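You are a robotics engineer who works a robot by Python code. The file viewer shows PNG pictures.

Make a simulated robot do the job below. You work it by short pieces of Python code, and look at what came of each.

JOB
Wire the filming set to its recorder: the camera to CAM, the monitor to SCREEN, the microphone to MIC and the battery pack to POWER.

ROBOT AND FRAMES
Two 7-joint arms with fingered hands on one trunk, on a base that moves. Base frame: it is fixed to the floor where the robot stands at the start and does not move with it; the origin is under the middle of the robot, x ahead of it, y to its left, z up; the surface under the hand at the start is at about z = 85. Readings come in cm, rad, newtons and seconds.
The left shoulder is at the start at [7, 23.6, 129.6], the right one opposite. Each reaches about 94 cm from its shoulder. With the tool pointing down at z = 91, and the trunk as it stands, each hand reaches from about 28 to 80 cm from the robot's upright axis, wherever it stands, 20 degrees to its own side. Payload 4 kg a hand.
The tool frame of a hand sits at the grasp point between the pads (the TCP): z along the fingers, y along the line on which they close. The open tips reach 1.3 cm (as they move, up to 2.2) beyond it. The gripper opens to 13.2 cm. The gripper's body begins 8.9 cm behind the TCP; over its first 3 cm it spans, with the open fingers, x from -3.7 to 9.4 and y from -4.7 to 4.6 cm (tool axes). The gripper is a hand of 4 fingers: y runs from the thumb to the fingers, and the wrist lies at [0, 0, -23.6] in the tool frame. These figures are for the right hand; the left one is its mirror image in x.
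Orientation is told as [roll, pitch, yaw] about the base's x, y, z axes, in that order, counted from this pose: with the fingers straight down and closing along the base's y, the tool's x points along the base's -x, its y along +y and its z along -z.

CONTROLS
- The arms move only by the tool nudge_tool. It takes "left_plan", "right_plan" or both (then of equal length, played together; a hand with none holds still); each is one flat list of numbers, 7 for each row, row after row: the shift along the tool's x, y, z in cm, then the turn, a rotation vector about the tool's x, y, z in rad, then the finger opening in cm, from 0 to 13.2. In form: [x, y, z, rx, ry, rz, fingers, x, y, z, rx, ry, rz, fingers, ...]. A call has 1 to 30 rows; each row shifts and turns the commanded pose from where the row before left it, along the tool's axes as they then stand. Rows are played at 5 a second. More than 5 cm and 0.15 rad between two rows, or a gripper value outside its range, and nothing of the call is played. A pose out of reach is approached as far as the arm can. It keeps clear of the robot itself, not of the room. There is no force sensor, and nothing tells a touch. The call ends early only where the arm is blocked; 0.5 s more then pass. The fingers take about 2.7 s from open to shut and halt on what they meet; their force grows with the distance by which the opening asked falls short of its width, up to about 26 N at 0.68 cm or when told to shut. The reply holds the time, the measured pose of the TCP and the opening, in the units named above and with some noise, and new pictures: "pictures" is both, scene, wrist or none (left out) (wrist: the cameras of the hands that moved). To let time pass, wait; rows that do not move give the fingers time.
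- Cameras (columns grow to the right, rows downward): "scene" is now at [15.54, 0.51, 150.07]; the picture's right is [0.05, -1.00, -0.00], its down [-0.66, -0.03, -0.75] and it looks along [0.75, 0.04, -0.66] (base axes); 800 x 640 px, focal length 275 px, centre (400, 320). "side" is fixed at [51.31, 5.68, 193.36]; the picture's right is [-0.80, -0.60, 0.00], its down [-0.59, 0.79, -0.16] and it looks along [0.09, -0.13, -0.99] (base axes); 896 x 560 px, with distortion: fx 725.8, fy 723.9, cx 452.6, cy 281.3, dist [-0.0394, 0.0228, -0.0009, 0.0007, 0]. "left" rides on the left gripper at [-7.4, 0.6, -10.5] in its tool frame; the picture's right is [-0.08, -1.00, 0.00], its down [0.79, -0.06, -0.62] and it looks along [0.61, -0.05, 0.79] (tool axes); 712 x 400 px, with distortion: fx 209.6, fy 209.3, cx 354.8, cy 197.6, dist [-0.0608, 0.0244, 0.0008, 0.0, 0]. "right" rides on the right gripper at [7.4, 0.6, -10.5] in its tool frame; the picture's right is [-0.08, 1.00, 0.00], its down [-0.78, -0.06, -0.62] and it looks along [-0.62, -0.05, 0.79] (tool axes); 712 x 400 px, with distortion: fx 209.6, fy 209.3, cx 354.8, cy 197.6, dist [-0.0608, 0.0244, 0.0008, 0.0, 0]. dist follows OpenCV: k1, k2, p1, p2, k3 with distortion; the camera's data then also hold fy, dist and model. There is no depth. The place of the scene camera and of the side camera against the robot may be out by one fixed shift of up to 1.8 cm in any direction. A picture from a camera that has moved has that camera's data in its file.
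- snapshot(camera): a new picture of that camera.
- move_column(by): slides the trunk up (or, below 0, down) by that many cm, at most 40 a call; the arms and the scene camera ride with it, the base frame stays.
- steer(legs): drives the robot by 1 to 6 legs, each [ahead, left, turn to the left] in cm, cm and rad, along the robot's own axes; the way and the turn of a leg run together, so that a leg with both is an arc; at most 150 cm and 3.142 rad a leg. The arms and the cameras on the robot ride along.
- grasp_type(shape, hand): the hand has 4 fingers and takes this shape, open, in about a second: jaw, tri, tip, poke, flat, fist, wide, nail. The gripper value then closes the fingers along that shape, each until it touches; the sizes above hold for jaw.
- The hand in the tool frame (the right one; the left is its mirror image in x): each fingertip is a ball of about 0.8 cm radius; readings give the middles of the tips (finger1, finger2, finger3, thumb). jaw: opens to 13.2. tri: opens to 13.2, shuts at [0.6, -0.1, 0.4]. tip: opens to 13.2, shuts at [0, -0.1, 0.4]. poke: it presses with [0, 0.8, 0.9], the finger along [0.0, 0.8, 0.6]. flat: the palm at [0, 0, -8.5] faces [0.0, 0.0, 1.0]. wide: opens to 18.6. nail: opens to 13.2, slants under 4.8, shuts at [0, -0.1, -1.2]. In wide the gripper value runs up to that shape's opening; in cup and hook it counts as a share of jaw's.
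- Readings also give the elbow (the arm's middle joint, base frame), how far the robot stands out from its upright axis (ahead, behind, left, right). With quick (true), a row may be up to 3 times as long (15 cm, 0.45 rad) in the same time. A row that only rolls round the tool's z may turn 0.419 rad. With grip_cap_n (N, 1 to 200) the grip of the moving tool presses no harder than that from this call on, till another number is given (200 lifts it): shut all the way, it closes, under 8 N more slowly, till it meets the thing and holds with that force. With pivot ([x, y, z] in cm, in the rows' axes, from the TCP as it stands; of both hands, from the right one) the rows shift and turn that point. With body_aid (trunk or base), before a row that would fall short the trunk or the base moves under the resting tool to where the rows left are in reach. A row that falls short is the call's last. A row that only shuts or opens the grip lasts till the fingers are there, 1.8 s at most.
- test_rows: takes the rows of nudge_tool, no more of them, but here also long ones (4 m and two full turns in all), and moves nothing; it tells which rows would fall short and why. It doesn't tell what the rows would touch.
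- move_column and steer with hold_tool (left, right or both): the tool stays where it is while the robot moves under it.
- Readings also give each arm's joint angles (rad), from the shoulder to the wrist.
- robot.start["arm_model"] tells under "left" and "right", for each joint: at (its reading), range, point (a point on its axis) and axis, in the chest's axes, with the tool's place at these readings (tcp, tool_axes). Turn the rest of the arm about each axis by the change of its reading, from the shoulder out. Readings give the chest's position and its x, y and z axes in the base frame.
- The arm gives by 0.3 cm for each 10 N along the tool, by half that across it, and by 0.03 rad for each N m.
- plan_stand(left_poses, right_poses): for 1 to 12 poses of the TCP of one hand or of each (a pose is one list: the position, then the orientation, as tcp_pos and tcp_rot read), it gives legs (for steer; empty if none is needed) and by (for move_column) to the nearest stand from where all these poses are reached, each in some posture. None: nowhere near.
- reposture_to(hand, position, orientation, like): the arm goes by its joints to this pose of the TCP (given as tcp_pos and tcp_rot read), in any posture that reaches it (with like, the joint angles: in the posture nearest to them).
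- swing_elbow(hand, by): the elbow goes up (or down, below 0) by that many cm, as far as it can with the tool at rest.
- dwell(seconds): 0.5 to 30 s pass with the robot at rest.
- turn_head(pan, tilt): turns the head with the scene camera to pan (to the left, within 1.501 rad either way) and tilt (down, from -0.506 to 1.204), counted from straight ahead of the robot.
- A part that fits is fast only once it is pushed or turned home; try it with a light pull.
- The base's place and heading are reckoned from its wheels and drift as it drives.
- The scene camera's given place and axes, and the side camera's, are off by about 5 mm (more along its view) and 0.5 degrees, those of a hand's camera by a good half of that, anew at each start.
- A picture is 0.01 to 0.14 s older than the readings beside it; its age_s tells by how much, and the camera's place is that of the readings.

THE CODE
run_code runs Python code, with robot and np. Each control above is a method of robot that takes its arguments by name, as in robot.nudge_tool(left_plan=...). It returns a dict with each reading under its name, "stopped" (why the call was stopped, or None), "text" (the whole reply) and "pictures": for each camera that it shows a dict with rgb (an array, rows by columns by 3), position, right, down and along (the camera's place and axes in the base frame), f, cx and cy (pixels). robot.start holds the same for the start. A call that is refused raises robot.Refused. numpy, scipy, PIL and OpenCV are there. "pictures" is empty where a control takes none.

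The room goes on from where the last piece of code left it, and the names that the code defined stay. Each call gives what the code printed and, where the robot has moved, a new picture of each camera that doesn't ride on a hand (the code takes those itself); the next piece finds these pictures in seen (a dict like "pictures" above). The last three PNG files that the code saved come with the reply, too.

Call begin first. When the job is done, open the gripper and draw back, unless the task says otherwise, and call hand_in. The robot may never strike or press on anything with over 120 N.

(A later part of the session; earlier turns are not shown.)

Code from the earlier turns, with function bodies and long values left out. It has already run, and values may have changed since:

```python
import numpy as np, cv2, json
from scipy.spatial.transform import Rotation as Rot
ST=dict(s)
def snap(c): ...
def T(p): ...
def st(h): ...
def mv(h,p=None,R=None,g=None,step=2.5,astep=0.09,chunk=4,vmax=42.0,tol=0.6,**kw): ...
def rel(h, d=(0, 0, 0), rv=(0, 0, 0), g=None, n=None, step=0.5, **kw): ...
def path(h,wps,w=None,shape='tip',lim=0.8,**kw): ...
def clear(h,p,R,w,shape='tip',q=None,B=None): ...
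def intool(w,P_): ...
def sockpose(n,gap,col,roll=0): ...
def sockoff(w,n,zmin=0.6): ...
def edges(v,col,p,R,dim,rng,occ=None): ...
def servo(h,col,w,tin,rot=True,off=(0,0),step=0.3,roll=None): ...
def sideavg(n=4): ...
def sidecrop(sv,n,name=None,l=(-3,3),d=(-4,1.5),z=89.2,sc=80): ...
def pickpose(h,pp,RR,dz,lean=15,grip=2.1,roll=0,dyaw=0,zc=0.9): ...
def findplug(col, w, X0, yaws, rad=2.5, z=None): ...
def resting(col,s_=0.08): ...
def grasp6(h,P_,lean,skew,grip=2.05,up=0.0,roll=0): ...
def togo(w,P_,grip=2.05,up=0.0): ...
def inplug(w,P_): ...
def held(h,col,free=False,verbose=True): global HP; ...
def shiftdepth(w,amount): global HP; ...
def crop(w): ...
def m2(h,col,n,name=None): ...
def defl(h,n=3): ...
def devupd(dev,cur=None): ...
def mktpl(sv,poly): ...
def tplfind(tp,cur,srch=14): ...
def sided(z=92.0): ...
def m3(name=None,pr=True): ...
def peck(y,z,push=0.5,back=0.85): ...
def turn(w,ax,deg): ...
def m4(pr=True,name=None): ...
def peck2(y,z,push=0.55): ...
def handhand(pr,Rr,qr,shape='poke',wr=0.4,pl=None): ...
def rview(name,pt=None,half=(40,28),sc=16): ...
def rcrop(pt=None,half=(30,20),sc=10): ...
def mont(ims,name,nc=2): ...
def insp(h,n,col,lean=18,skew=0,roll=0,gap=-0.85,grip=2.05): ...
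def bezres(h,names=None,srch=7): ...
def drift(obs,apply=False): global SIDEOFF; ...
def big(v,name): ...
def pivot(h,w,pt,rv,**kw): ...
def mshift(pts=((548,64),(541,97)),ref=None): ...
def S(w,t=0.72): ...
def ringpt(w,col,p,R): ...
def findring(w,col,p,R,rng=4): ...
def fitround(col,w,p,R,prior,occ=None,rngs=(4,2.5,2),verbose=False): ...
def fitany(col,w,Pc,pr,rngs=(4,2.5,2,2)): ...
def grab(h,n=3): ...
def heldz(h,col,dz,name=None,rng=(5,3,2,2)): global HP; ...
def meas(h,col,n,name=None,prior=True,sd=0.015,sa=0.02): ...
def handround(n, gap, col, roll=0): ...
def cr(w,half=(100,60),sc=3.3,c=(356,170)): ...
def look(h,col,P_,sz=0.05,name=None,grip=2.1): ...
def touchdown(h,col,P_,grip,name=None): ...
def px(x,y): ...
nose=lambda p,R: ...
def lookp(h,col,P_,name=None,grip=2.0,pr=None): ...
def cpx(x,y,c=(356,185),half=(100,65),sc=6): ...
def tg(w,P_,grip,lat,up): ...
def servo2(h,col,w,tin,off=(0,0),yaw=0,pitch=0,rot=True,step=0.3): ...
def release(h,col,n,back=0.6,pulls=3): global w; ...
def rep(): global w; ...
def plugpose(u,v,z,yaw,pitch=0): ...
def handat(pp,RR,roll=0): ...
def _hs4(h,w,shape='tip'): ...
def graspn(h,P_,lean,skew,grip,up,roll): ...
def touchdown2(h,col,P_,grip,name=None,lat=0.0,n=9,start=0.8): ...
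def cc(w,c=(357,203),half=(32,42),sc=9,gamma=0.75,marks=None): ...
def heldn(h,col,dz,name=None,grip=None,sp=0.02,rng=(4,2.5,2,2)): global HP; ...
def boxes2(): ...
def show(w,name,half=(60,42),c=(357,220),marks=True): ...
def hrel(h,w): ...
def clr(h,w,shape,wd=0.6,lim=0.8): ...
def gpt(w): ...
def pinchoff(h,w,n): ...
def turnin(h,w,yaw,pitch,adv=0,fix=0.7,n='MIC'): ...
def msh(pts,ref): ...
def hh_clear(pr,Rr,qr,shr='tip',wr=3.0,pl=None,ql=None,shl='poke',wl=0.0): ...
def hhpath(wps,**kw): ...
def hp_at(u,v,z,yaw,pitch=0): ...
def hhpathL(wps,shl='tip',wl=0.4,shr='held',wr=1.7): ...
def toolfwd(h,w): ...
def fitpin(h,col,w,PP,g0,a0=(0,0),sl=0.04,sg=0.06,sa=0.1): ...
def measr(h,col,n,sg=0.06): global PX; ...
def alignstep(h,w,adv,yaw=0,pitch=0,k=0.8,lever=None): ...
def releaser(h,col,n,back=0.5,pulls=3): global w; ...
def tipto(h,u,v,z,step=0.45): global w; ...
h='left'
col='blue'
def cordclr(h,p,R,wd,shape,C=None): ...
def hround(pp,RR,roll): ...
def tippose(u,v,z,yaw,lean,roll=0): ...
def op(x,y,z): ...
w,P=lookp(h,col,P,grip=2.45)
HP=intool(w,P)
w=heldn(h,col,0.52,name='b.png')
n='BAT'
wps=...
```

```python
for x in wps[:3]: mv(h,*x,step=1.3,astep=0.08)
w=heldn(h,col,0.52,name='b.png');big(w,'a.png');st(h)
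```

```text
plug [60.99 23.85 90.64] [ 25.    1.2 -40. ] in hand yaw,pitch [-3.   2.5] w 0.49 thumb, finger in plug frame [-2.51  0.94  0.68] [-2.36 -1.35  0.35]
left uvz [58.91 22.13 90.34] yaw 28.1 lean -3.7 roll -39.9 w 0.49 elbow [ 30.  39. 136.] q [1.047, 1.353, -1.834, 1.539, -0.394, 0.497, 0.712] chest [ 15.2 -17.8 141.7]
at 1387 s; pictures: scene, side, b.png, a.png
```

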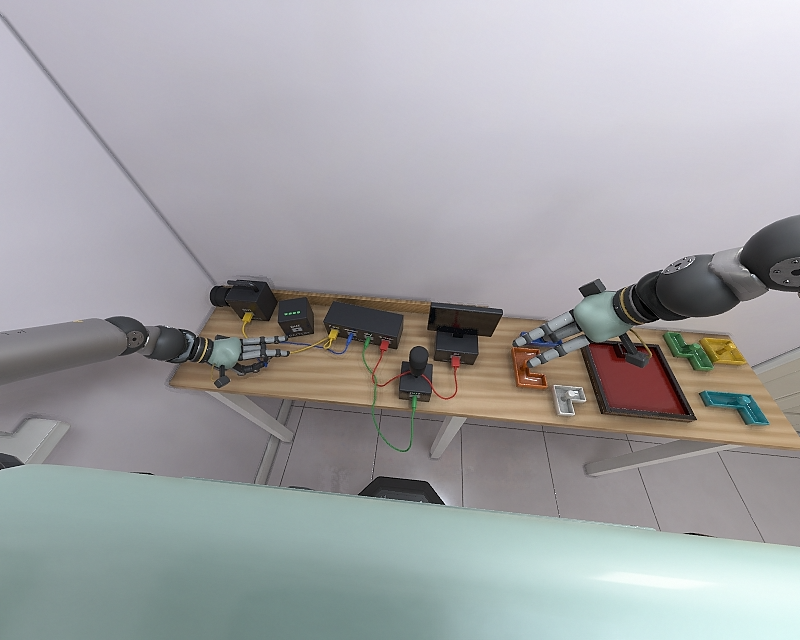

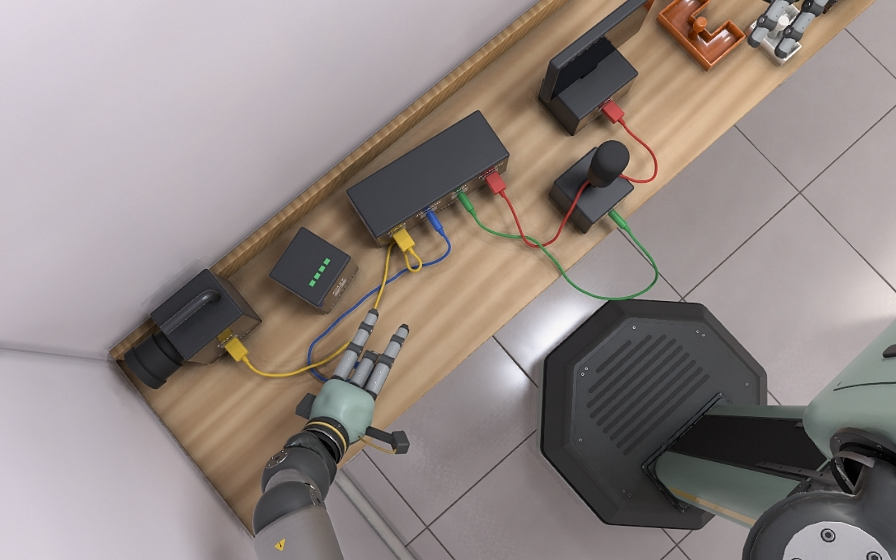

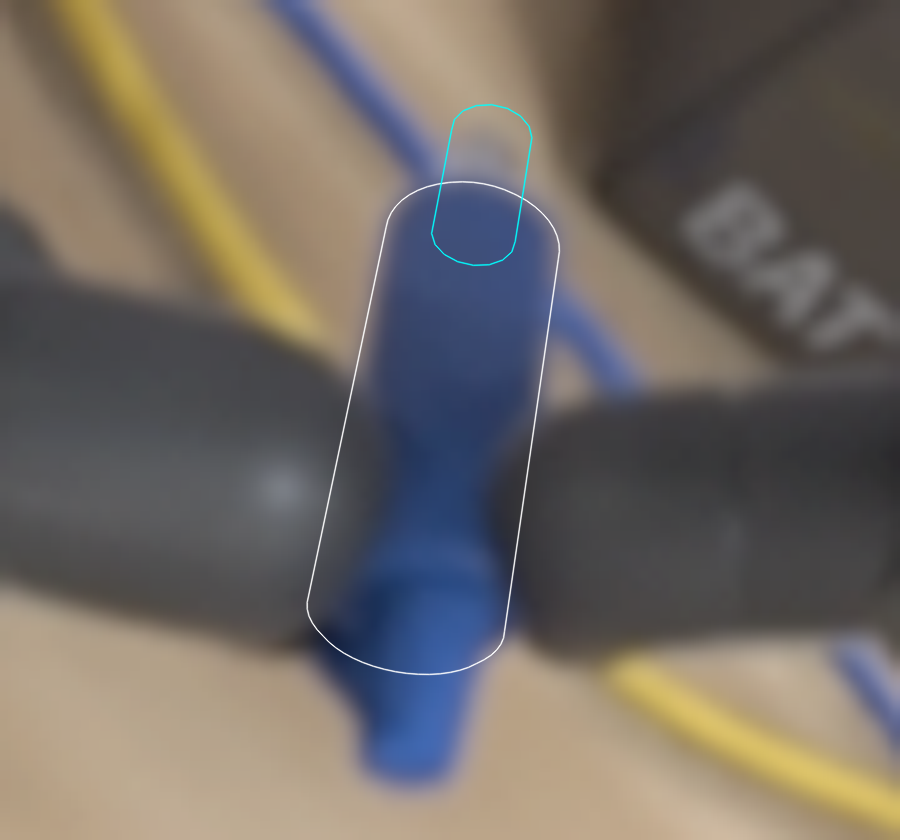

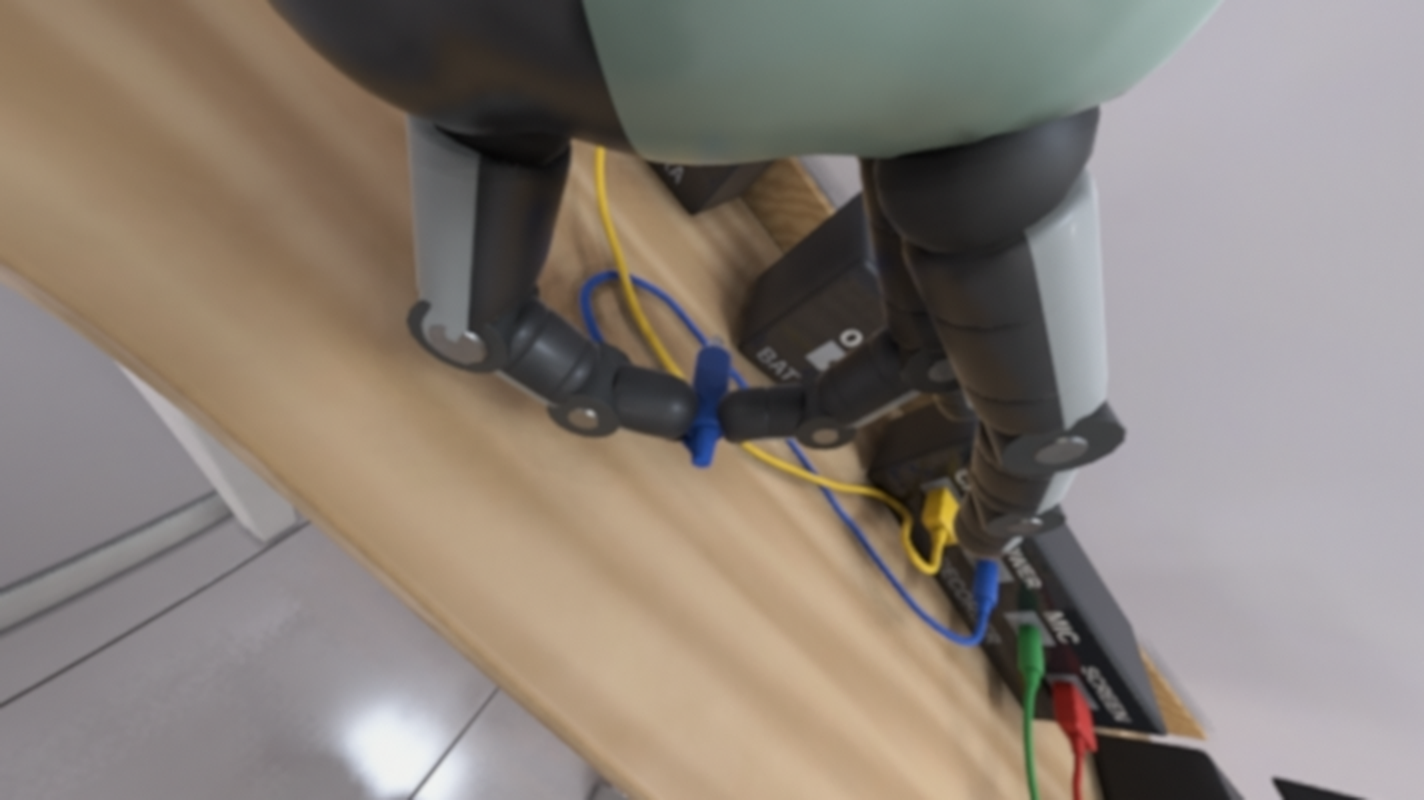

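```python
ax=HP[1][:,0];g=HP[0][0]/ax[0];PP=HP[0]-ax*g;print('PP',PP,'g',g)
# use the cleaner first fit: axis point 0.52 under the mid-point of the two tips
ft=np.array(ST['left_fingertips']);m=(ft[1]+ft[3])/2;print(m)
PP=np.array([0.0,m[1]+0.17*0-0.17*0,m[2]+0.52]);PP[1]=HP[0][1]-ax[1]*g*0.5
PX=np.array([np.radians(-1.5),np.radians(1.0),g,0,0]);print(PP,PX)
mv(h,*wps[3],step=1.2);mv(h,*wps[4],step=0.8)
w=measr(h,col,n);show(w,'b.png',c=(357,225));big(w,'a.png');ref=snap('side');refc=snap('scene')
print(clr(h,w,'nailheld',0.6,2))
```

```text
PP [ 0.    -0.383 -0.704] g 2.423785839617165
[-0.045 -0.18  -1.22 ]
[ 0.    -0.318 -0.7  ] [-0.026  0.017  2.424  0.     0.   ]
tip [-2.06 -0.07  0.28] s -1.83 yaw,pitch [1.6 0.9] | off [ 0.03 -0.05] q 0.98 | in hand [-1.7  3.3] [ 2.42 -0.01  0.36] | tcp in -5.43 w 0.49
{('thtip', 'table'): 1.62, ('th', 'table'): 1.62}
at 1392 s; pictures: scene, side, b.png, a.png
```

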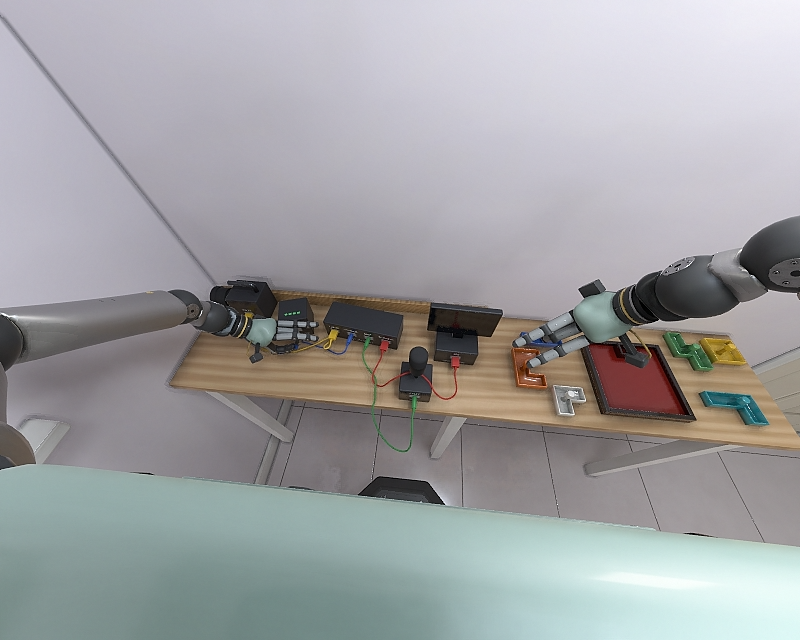

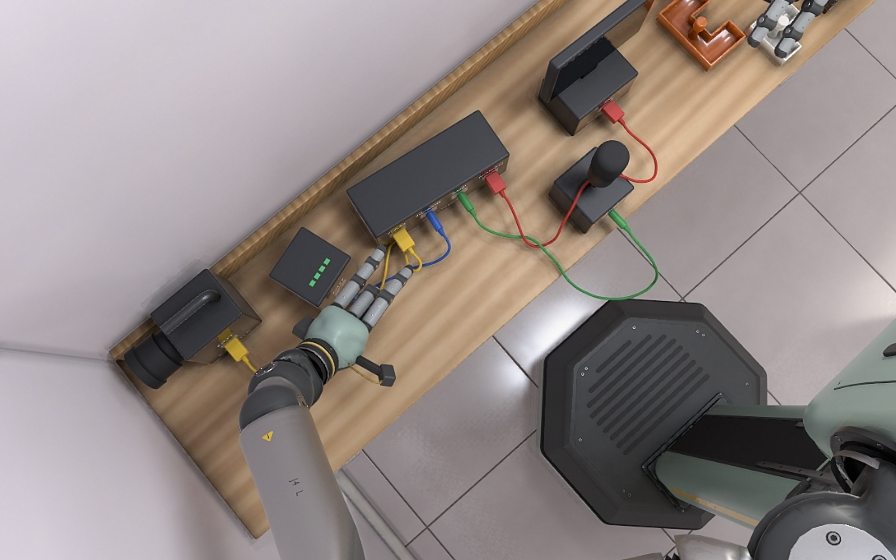

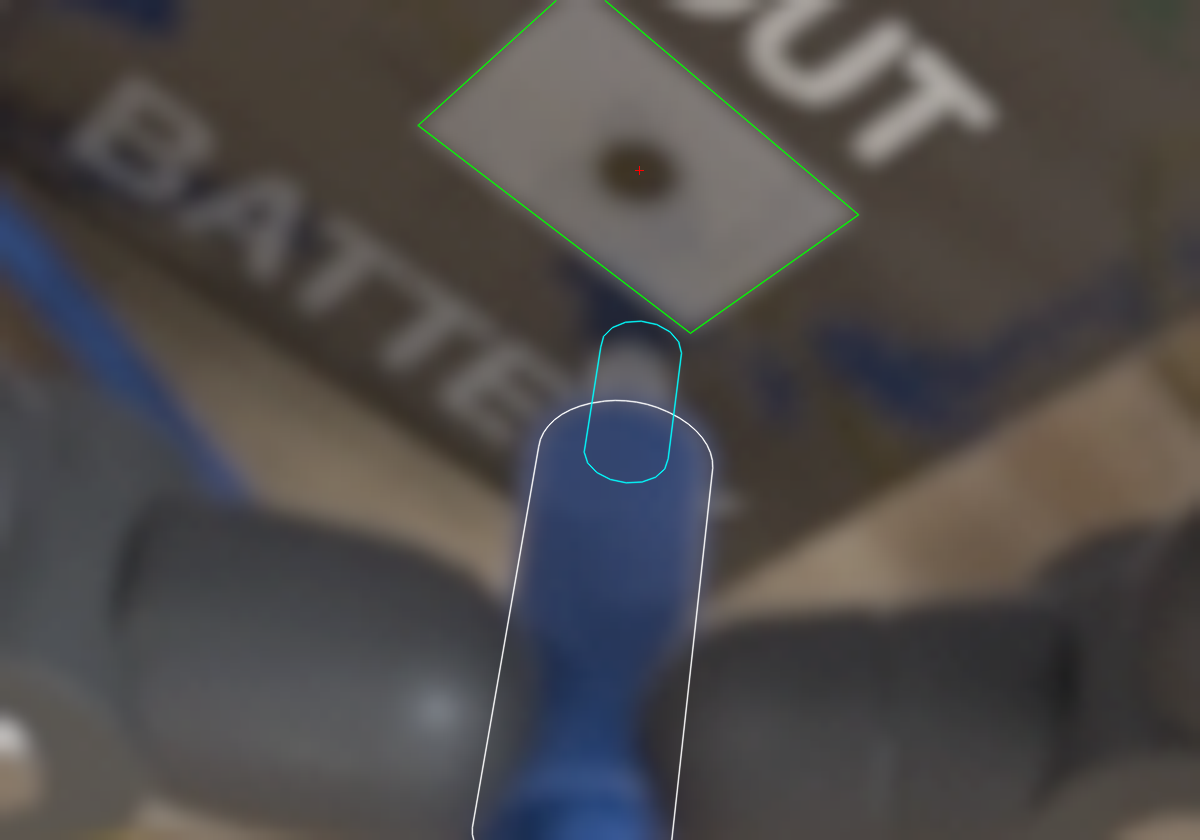

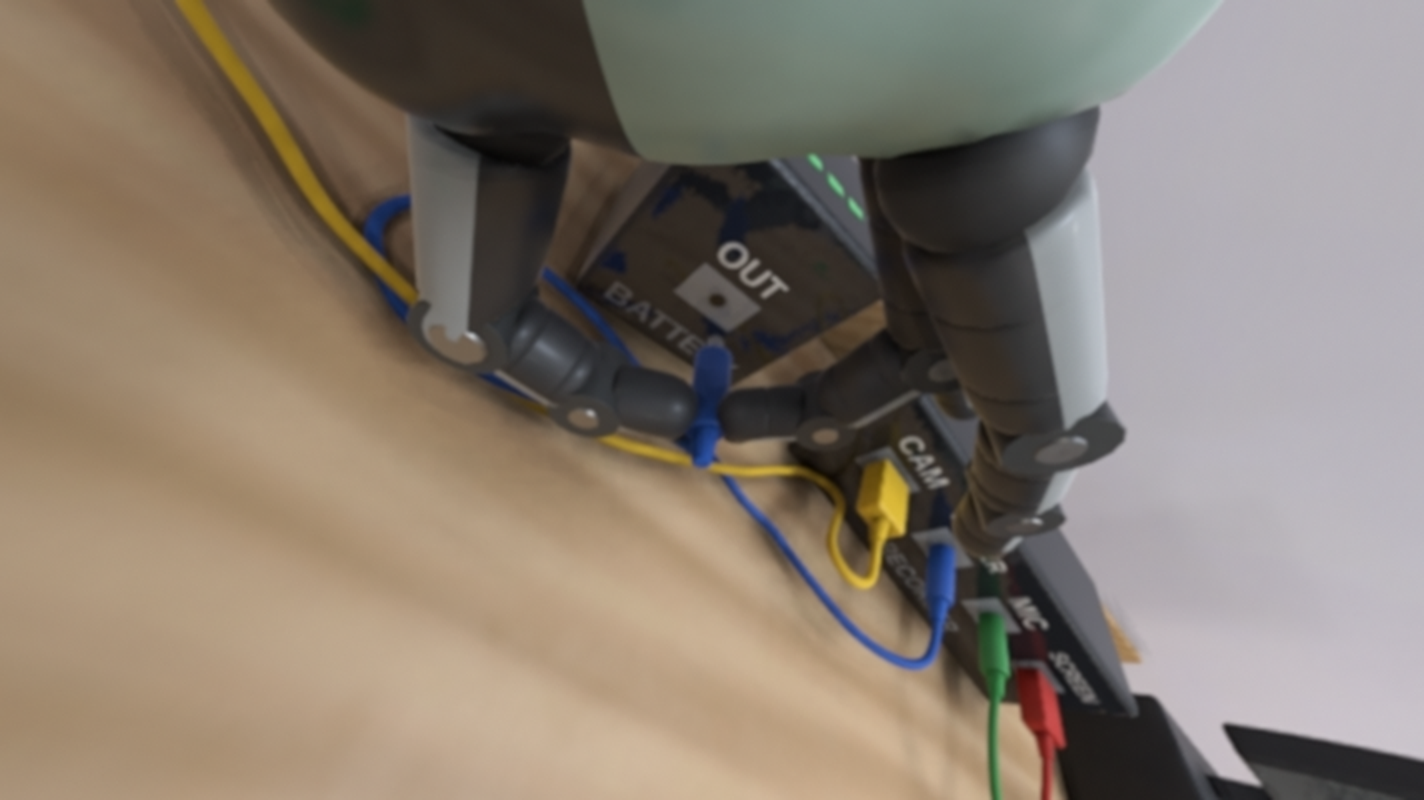

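```python
off=(0.02,0.1)
servo2(h,col,w,-0.9,off,rot=False);w=measr(h,col,n)
servo2(h,col,w,-0.35,off,rot=False);w=measr(h,col,n);show(w,'a.png',c=(357,225))
servo2(h,col,w,-0.05,off,rot=False);w=measr(h,col,n);show(w,'b.png',c=(357,225),marks=False)
pts=[(303,229),(272,275)];print(msh(pts,ref),clr(h,w,'nailheld',0.6,2))
```

```text
tip [-0.93  0.02  0.08] s -0.84 yaw,pitch [1.7 1.1] | off [ 0.11 -0.12] q 0.97 | in hand [-1.7  3.4] [ 2.42 -0.    0.22] | tcp in -4.31 w 0.49
tip [-0.34  0.02 -0.01] s -0.34 yaw,pitch [ 2.  -0.2] | off [ 0.12 -0.09] q 0.97 | in hand [-0.6  2.8] [ 2.42 -0.03  0.36] | tcp in -3.72 w 0.49
tip [-0.1   0.17  0.15] s 0.12 yaw,pitch [ 2.2 -0.7] | off [ 0.05 -0.1 ] q 0.97 | in hand [-0.1  2.5] [ 2.42 -0.03  0.2 ] | tcp in -3.47 w 0.49
[[0.0, 0.0], [-0.0, -0.0]] {('f3', 'rec'): 1.54, ('palm', 'bat'): 1.55, ('f3', 'bat'): 0.32, ('thtip', 'table'): 1.53, ('th', 'table'): 1.53}
at 1396 s; pictures: scene, side, a.png, b.png
```

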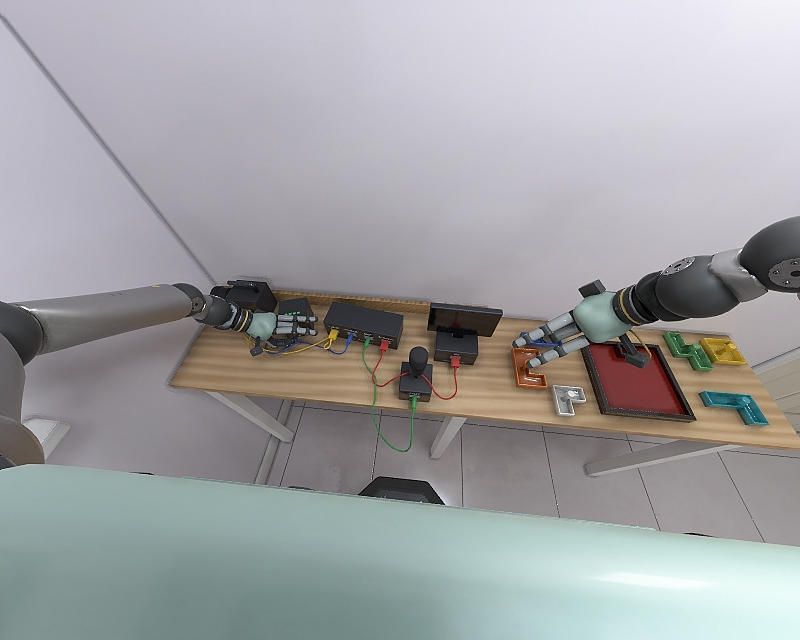

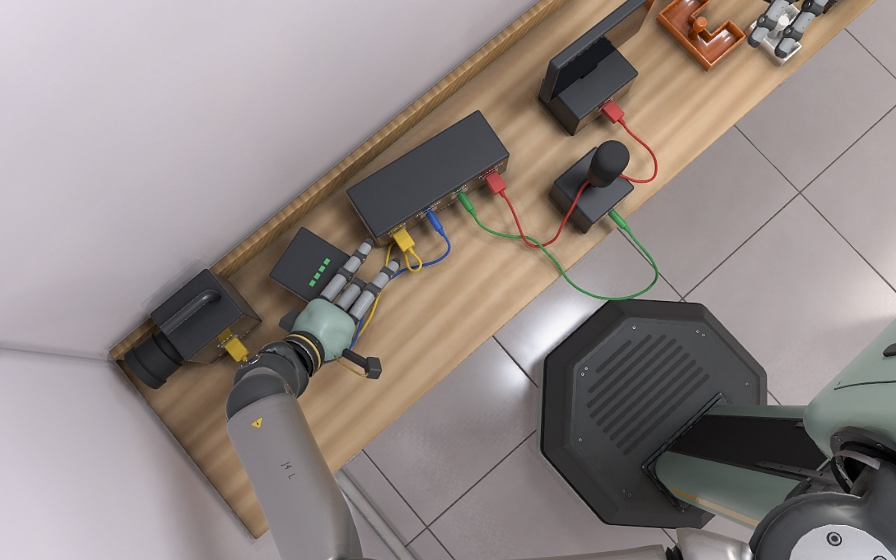

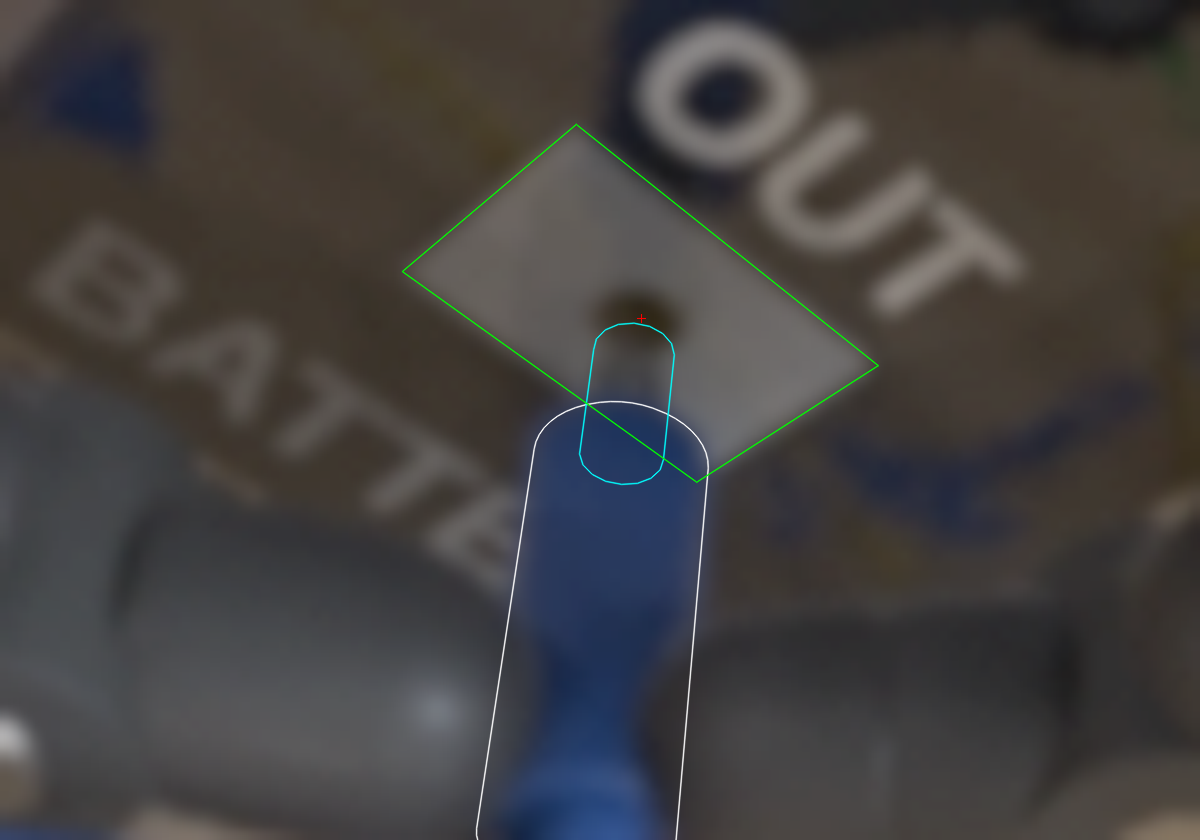

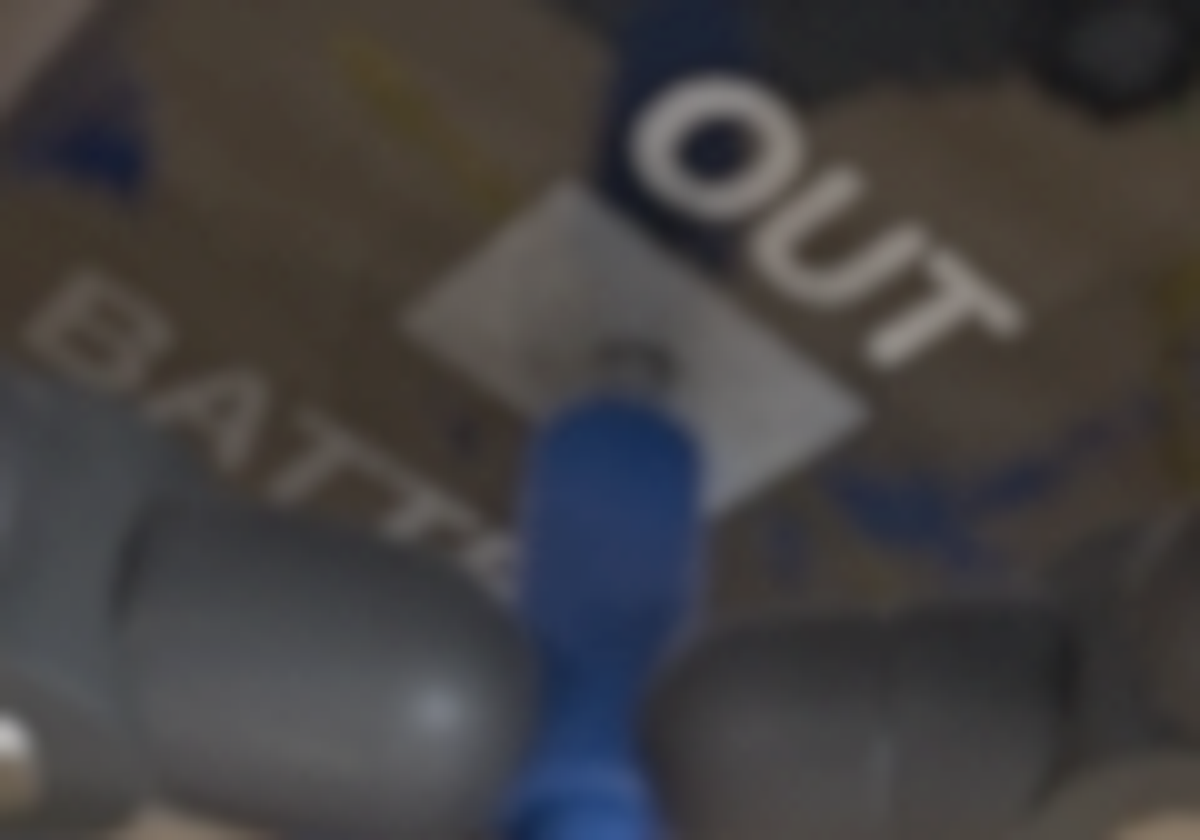

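```python
Rs=w['Rs']
rel(h,Rs@np.array([0.15,-0.07,-0.04]));w=measr(h,col,n)
for i in range(2):
    rel(h,Rs[:,0]*0.17);w=measr(h,col,n);print(msh(pts,ref));show(w,'ab'[i]+'.png',c=(357,225))
    if abs(w['a']).max()>6: break
print(ST['left_fingertips'],clr(h,w,'nailheld',0.6,1))
```

```text
tip [0.03 0.06 0.03] s 0.08 yaw,pitch [ 2.3 -1.6] | off [ 0.15 -0.07] q 0.97 | in hand [0.6 1.9] [ 2.41 -0.03  0.16] | tcp in -3.33 w 0.51
tip [ 0.27 -0.   -0.05] s 0.23 yaw,pitch [ 2.6 -1.4] | off [0.08 0.03] q 0.96 | in hand [0.5 2.1] [ 2.41 -0.02  0.14] | tcp in -3.09 w 0.51
[[-0.0, 0.0], [0.0, -0.01]]
tip [ 0.38 -0.01 -0.07] s 0.32 yaw,pitch [ 2.7 -1.2] | off [ 0.24 -0.04] q 0.97 | in hand [0.5 2.4] [ 2.41 -0.02  0.2 ] | tcp in -2.98 w 0.51
[[-0.0, 0.0], [-0.0, -0.0]]
[[-2.36, 7.78, 0.27], [-0.02, 0.97, -1.06], [2.25, 8.45, 0.26], [-0.07, -1.33, -1.38]] {('f3', 'bat'): -0.06}
at 1399 s; pictures: scene, side, a.png, b.png
```

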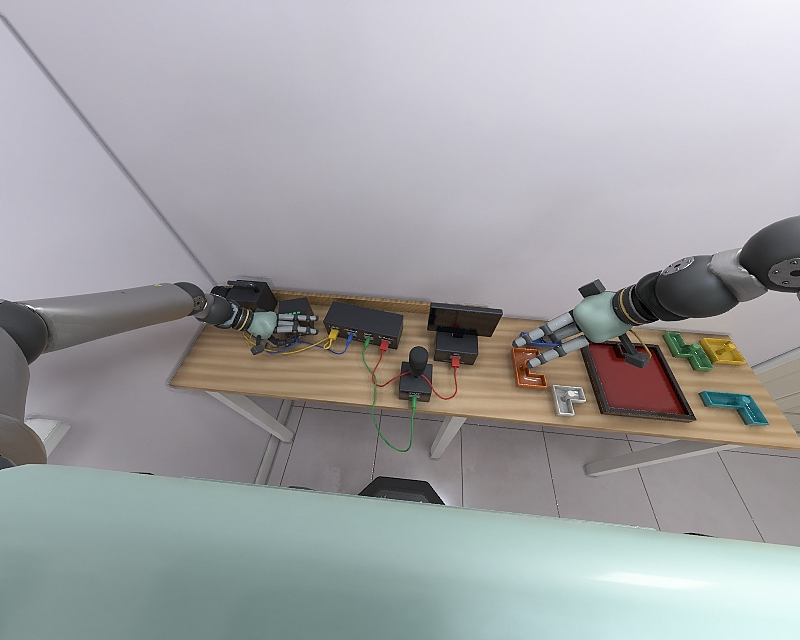

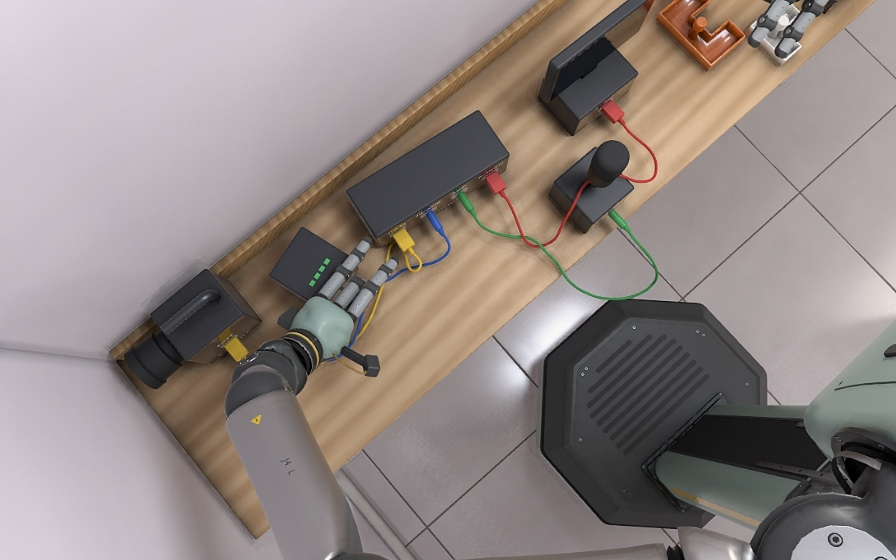

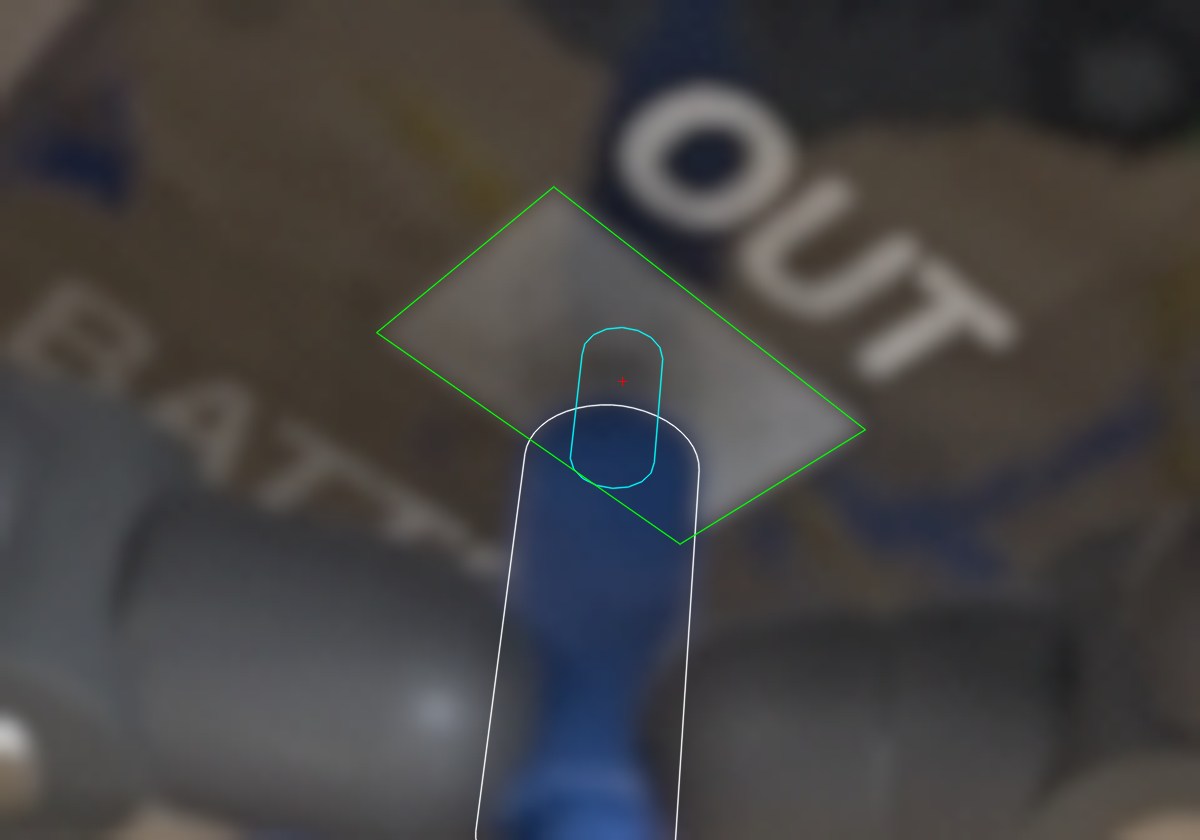

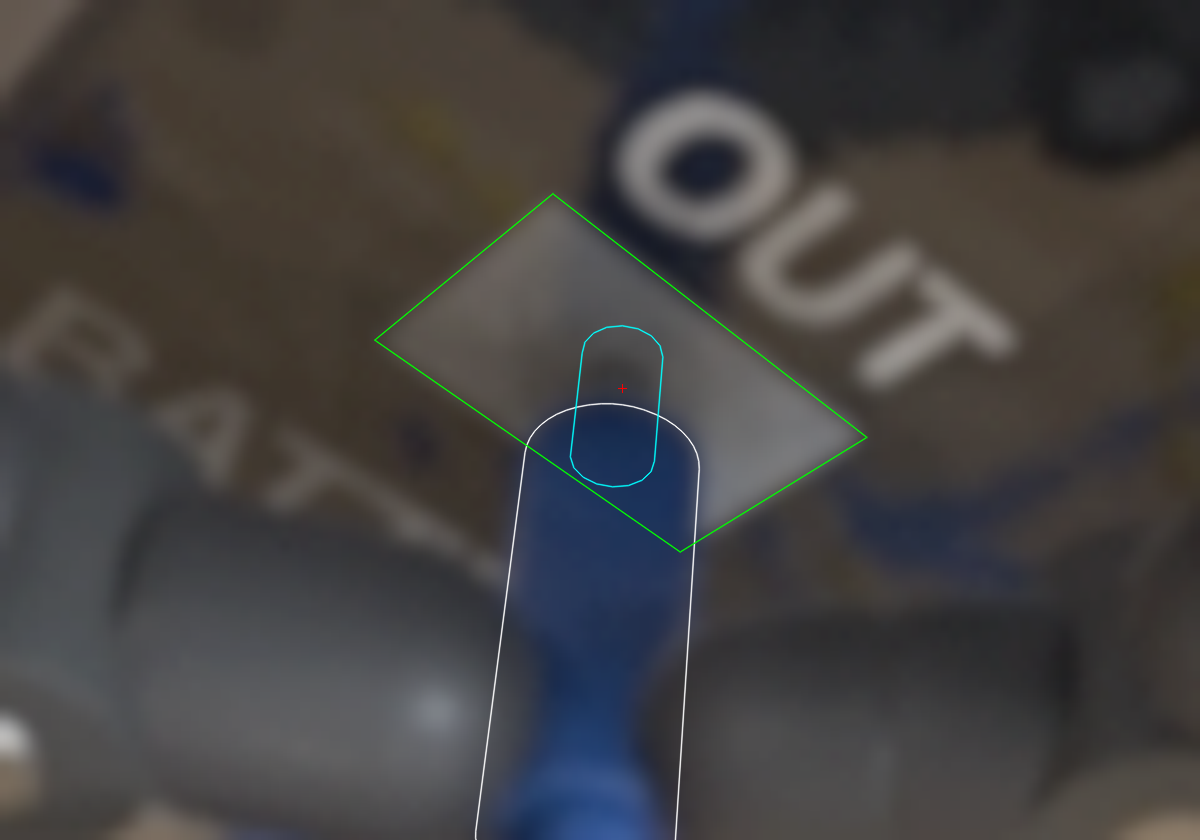

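```python
G=gpt(w)
for yw_,pt_,rl in [(0,0,0),(-4,0,0),(-6,0,0),(0,4,0),(-4,3,0),(-5,4,0),(-4,3,-6),(0,0,-6),(-4,0,-6),(-4,0,-10),(-4,3,-10)]:
    Q=Rot.from_rotvec(Rs@np.radians([rl,-pt_,yw_])).as_matrix()
    p=G+Q@(w['p']-G)+Rs[:,0]*0.7
    print(yw_,pt_,rl,{k:round(float(x),2) for k,x in clear(h,p,Q@w['R'],0.6,'nailheld').items() if x<1.3})
print(hrel(h,w))
```

```text
0 0 0 {('palm', 'bat'): 1.15, ('f2tip', 'bat'): 1.16, ('f2', 'bat'): 1.0, ('f3', 'bat'): -0.13}
-4 0 0 {('palm', 'bat'): 1.02, ('f2', 'bat'): 1.16, ('thtip', 'bat'): 1.24, ('th', 'bat'): 1.14, ('f3', 'bat'): -0.06}
-6 0 0 {('palm', 'bat'): 0.96, ('f2', 'bat'): 1.24, ('thtip', 'bat'): 1.12, ('th', 'bat'): 0.99, ('f3', 'bat'): -0.01}
0 4 0 {('f3', 'bat'): 0.04}
-4 3 0 {('palm', 'bat'): 1.12, ('thtip', 'bat'): 1.15, ('th', 'bat'): 1.06, ('f3', 'bat'): 0.08}
-5 4 0 {('palm', 'bat'): 1.12, ('thtip', 'bat'): 1.06, ('th', 'bat'): 0.96, ('f3', 'bat'): 0.19}
-4 3 -6 {('palm', 'bat'): 1.27, ('thtip', 'bat'): 1.15, ('th', 'bat'): 1.06, ('f3', 'bat'): 0.42, ('thtip', 'table'): 1.07, ('th', 'table'): 1.07}
0 0 -6 {('f2tip', 'bat'): 1.16, ('f2', 'bat'): 1.01, ('f3', 'bat'): 0.2, ('thtip', 'table'): 1.06, ('th', 'table'): 1.06}
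-4 0 -6 {('palm', 'bat'): 1.19, ('f2', 'bat'): 1.15, ('thtip', 'bat'): 1.25, ('th', 'bat'): 1.15, ('f3', 'bat'): 0.28, ('thtip', 'table'): 1.06, ('th', 'table'): 1.06}
-4 0 -10 {('f2', 'bat'): 1.15, ('thtip', 'bat'): 1.25, ('th', 'bat'): 1.12, ('f3', 'bat'): 0.46, ('thtip', 'table'): 0.85, ('th', 'table'): 0.74}
-4 3 -10 {('thtip', 'bat'): 1.15, ('th', 'bat'): 1.03, ('f3', 'bat'): 0.61, ('thtip', 'table'): 0.85, ('th', 'table'): 0.75}
[  0.7  -2.6 -42.2]
at 1399 s; pictures: none, as the robot has not moved
```

```python
tipP=w['P'][0]+w['P'][1][:,0]*0.75
pivot(h,w,tipP,Rs@np.radians([-7,-2.2,-3.0]),n=4)
w=measr(h,col,n);print(msh(pts,ref),hrel(h,w),clr(h,w,'nailheld',0.6,1.2))
rel(h,Rs[:,0]*0.1,grip_cap_n=22,n=2);w=measr(h,col,n);show(w,'a.png',c=(357,225))
for i in range(2):
    rel(h,Rs[:,0]*0.17);w=measr(h,col,n);m=msh(pts,ref);print(m);show(w,'b.png',c=(357,225))
    if abs(w['a']).max()>6 or w['s']>0.8 or (m[0] and np.hypot(*m[0])>0.2): break
print(ST['left_fingertips'],clr(h,w,'nailheld',0.6,1))
```

```text
tip [ 0.38 -0.   -0.06] s 0.34 yaw,pitch [-0.7  0.5] | off [ 0.28 -0.04] q 0.97 | in hand [0.6 1.7] [ 2.4  -0.02  0.31] | tcp in -2.99 w 0.45
[[-0.0, 0.0], [-0.0, 0.0]] [ -2.4  -0.1 -48.8] {('f3', 'bat'): 0.5, ('thtip', 'table'): 0.95, ('th', 'table'): 0.95}
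tip [ 0.36  0.03 -0.01] s 0.37 yaw,pitch [-0.3  1.3] | off [ 0.27 -0.04] q 0.97 | in hand [0.3 2.5] [ 2.36 -0.02  0.23] | tcp in -2.99 w 0.34
tip [0.43 0.07 0.02] s 0.49 yaw,pitch [0.3 2.4] | off [ 0.24 -0.06] q 0.97 | in hand [-0.1  3.8] [ 2.37 -0.01  0.14] | tcp in -2.92 w 0.35
[[-0.0, -0.0], [-0.0, -0.0]]
tip [ 0.65 -0.06 -0.1 ] s 0.54 yaw,pitch [-0.3  2.6] | off [0.34 0.11] q 0.97 | in hand [-0.6  3.6] [ 2.37 -0.01  0.11] | tcp in -2.70 w 0.33
[[-0.0, -0.0], [-0.0, -0.0]]
[[-2.36, 7.78, 0.27], [-0.04, 0.9, -1.15], [2.24, 8.83, -0.15], [-0.07, -1.33, -1.38]] {('f3', 'bat'): 0.34, ('thtip', 'table'): 0.93, ('th', 'table'): 0.93}
at 1404 s; pictures: scene, side, a.png, b.png
```

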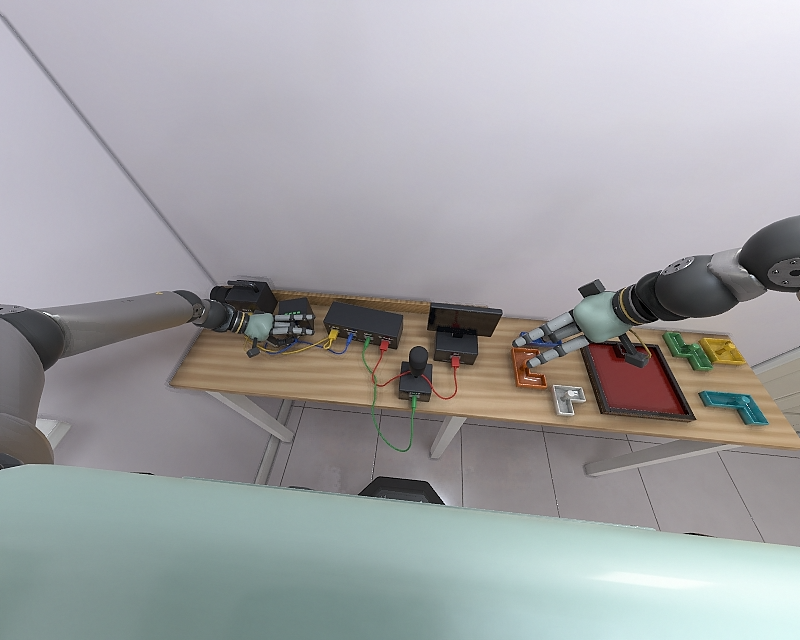

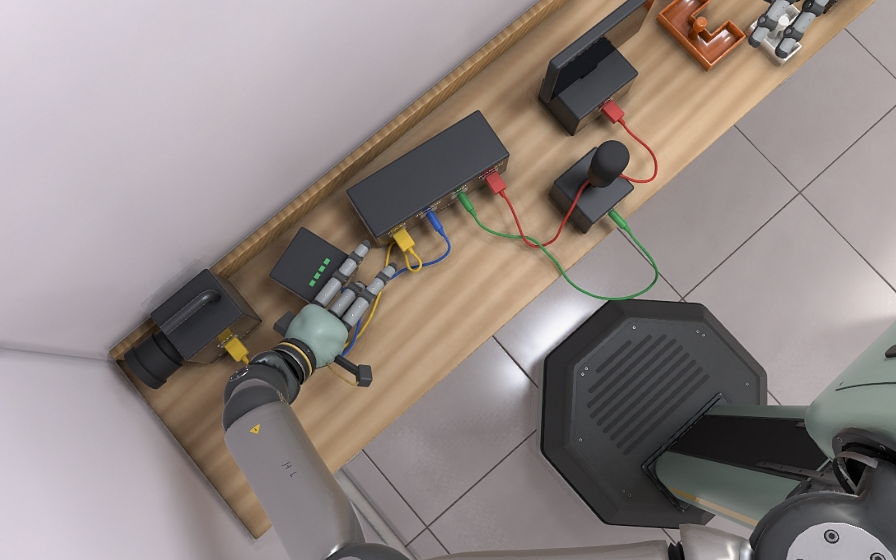

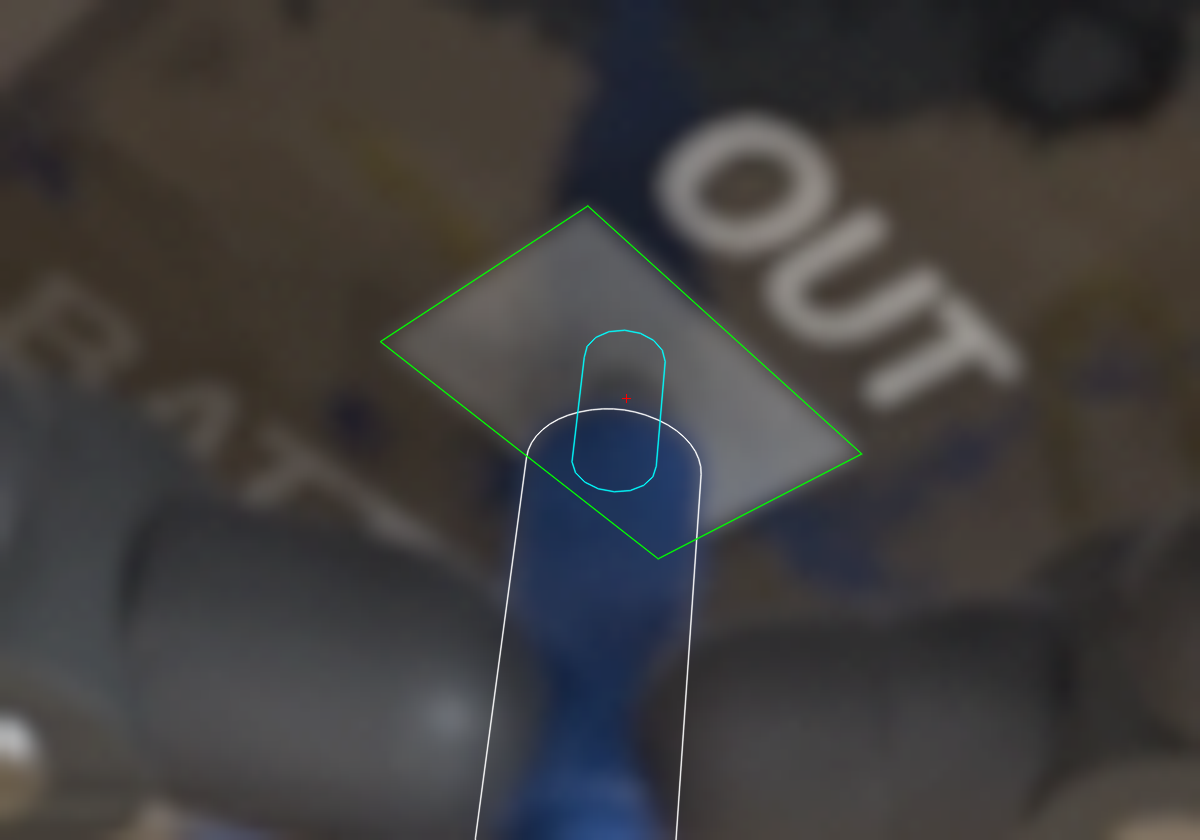

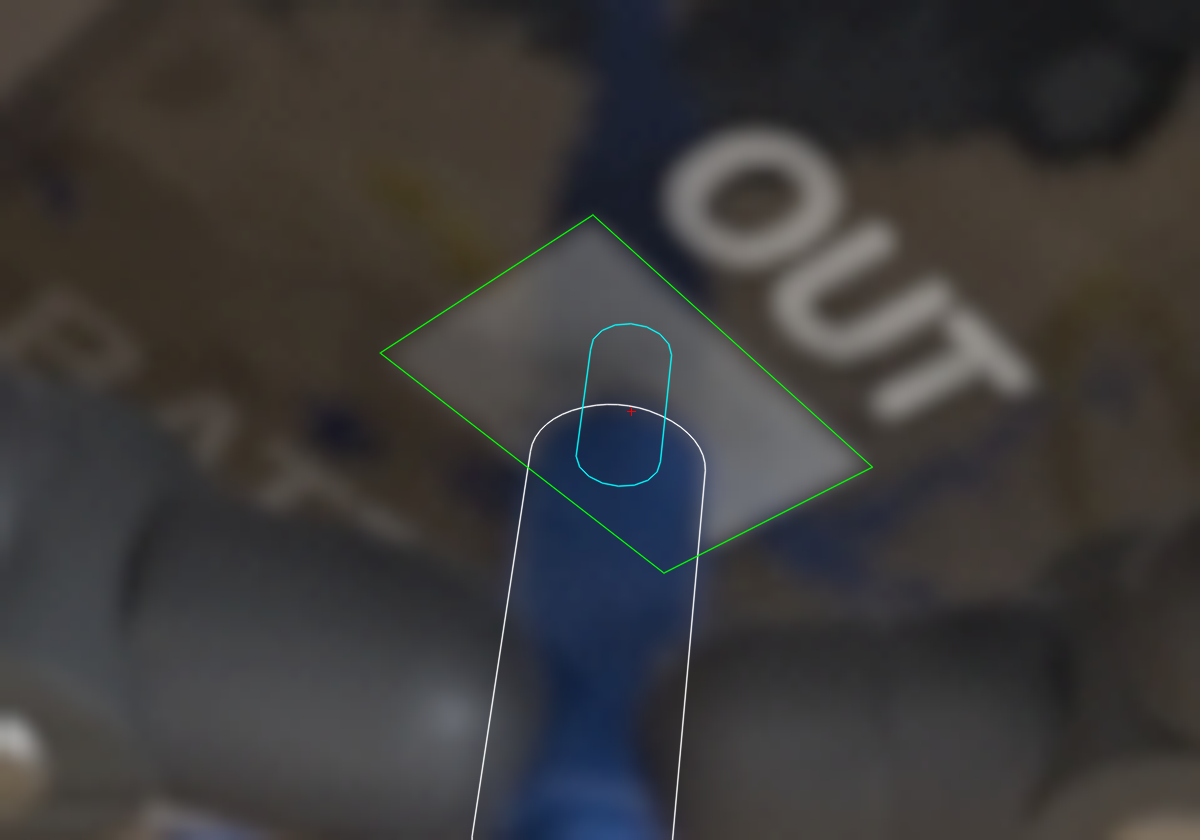

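```python
for i in range(5):
    rel(h,Rs[:,0]*0.17);w=measr(h,col,n);m=msh(pts,ref);print(m,ST['left_fingertips'][2]);show(w,'b.png',c=(357,225))
    if abs(w['a']).max()>7 or w['s']>0.85 or (m[0] and np.hypot(*m[0])>0.3): break
big(w,'a.png')
```

```text
tip [0.57 0.04 0.02] s 0.61 yaw,pitch [-0.2  3.5] | off [ 0.21 -0.06] q 0.97 | in hand [-1.4  4.2] [ 2.36  0.   -0.02] | tcp in -2.76 w 0.33
[[-0.01, -0.0], [-0.0, -0.0]] [2.24, 8.83, -0.15]
tip [0.53 0.09 0.08] s 0.65 yaw,pitch [-0.1  3.3] | off [ 0.15 -0.07] q 0.97 | in hand [-1.2  4.2] [ 2.32  0.01 -0.03] | tcp in -2.76 w 0.35
[[-0.01, 0.0], [-0.01, -0.01]] [2.24, 8.83, -0.15]
tip [0.52 0.12 0.11] s 0.67 yaw,pitch [-0.6  3. ] | off [ 0.09 -0.14] q 0.97 | in hand [-1.4  3.6] [ 2.3   0.01 -0.05] | tcp in -2.76 w 0.35
[[-0.01, -0.0], [-0.01, -0.01]] [2.24, 8.83, -0.15]
tip [0.9  0.13 0.14] s 1.07 yaw,pitch [0.2 3.5] | off [ 0.03 -0.34] q 0.95 | in hand [-1.2  4.5] [ 2.3  -0.   -0.19] | tcp in -2.37 w 0.34
[[-0.01, -0.01], [-0.02, -0.01]] [2.24, 8.83, -0.15]
at 1407 s; pictures: scene, side, b.png, a.png
```

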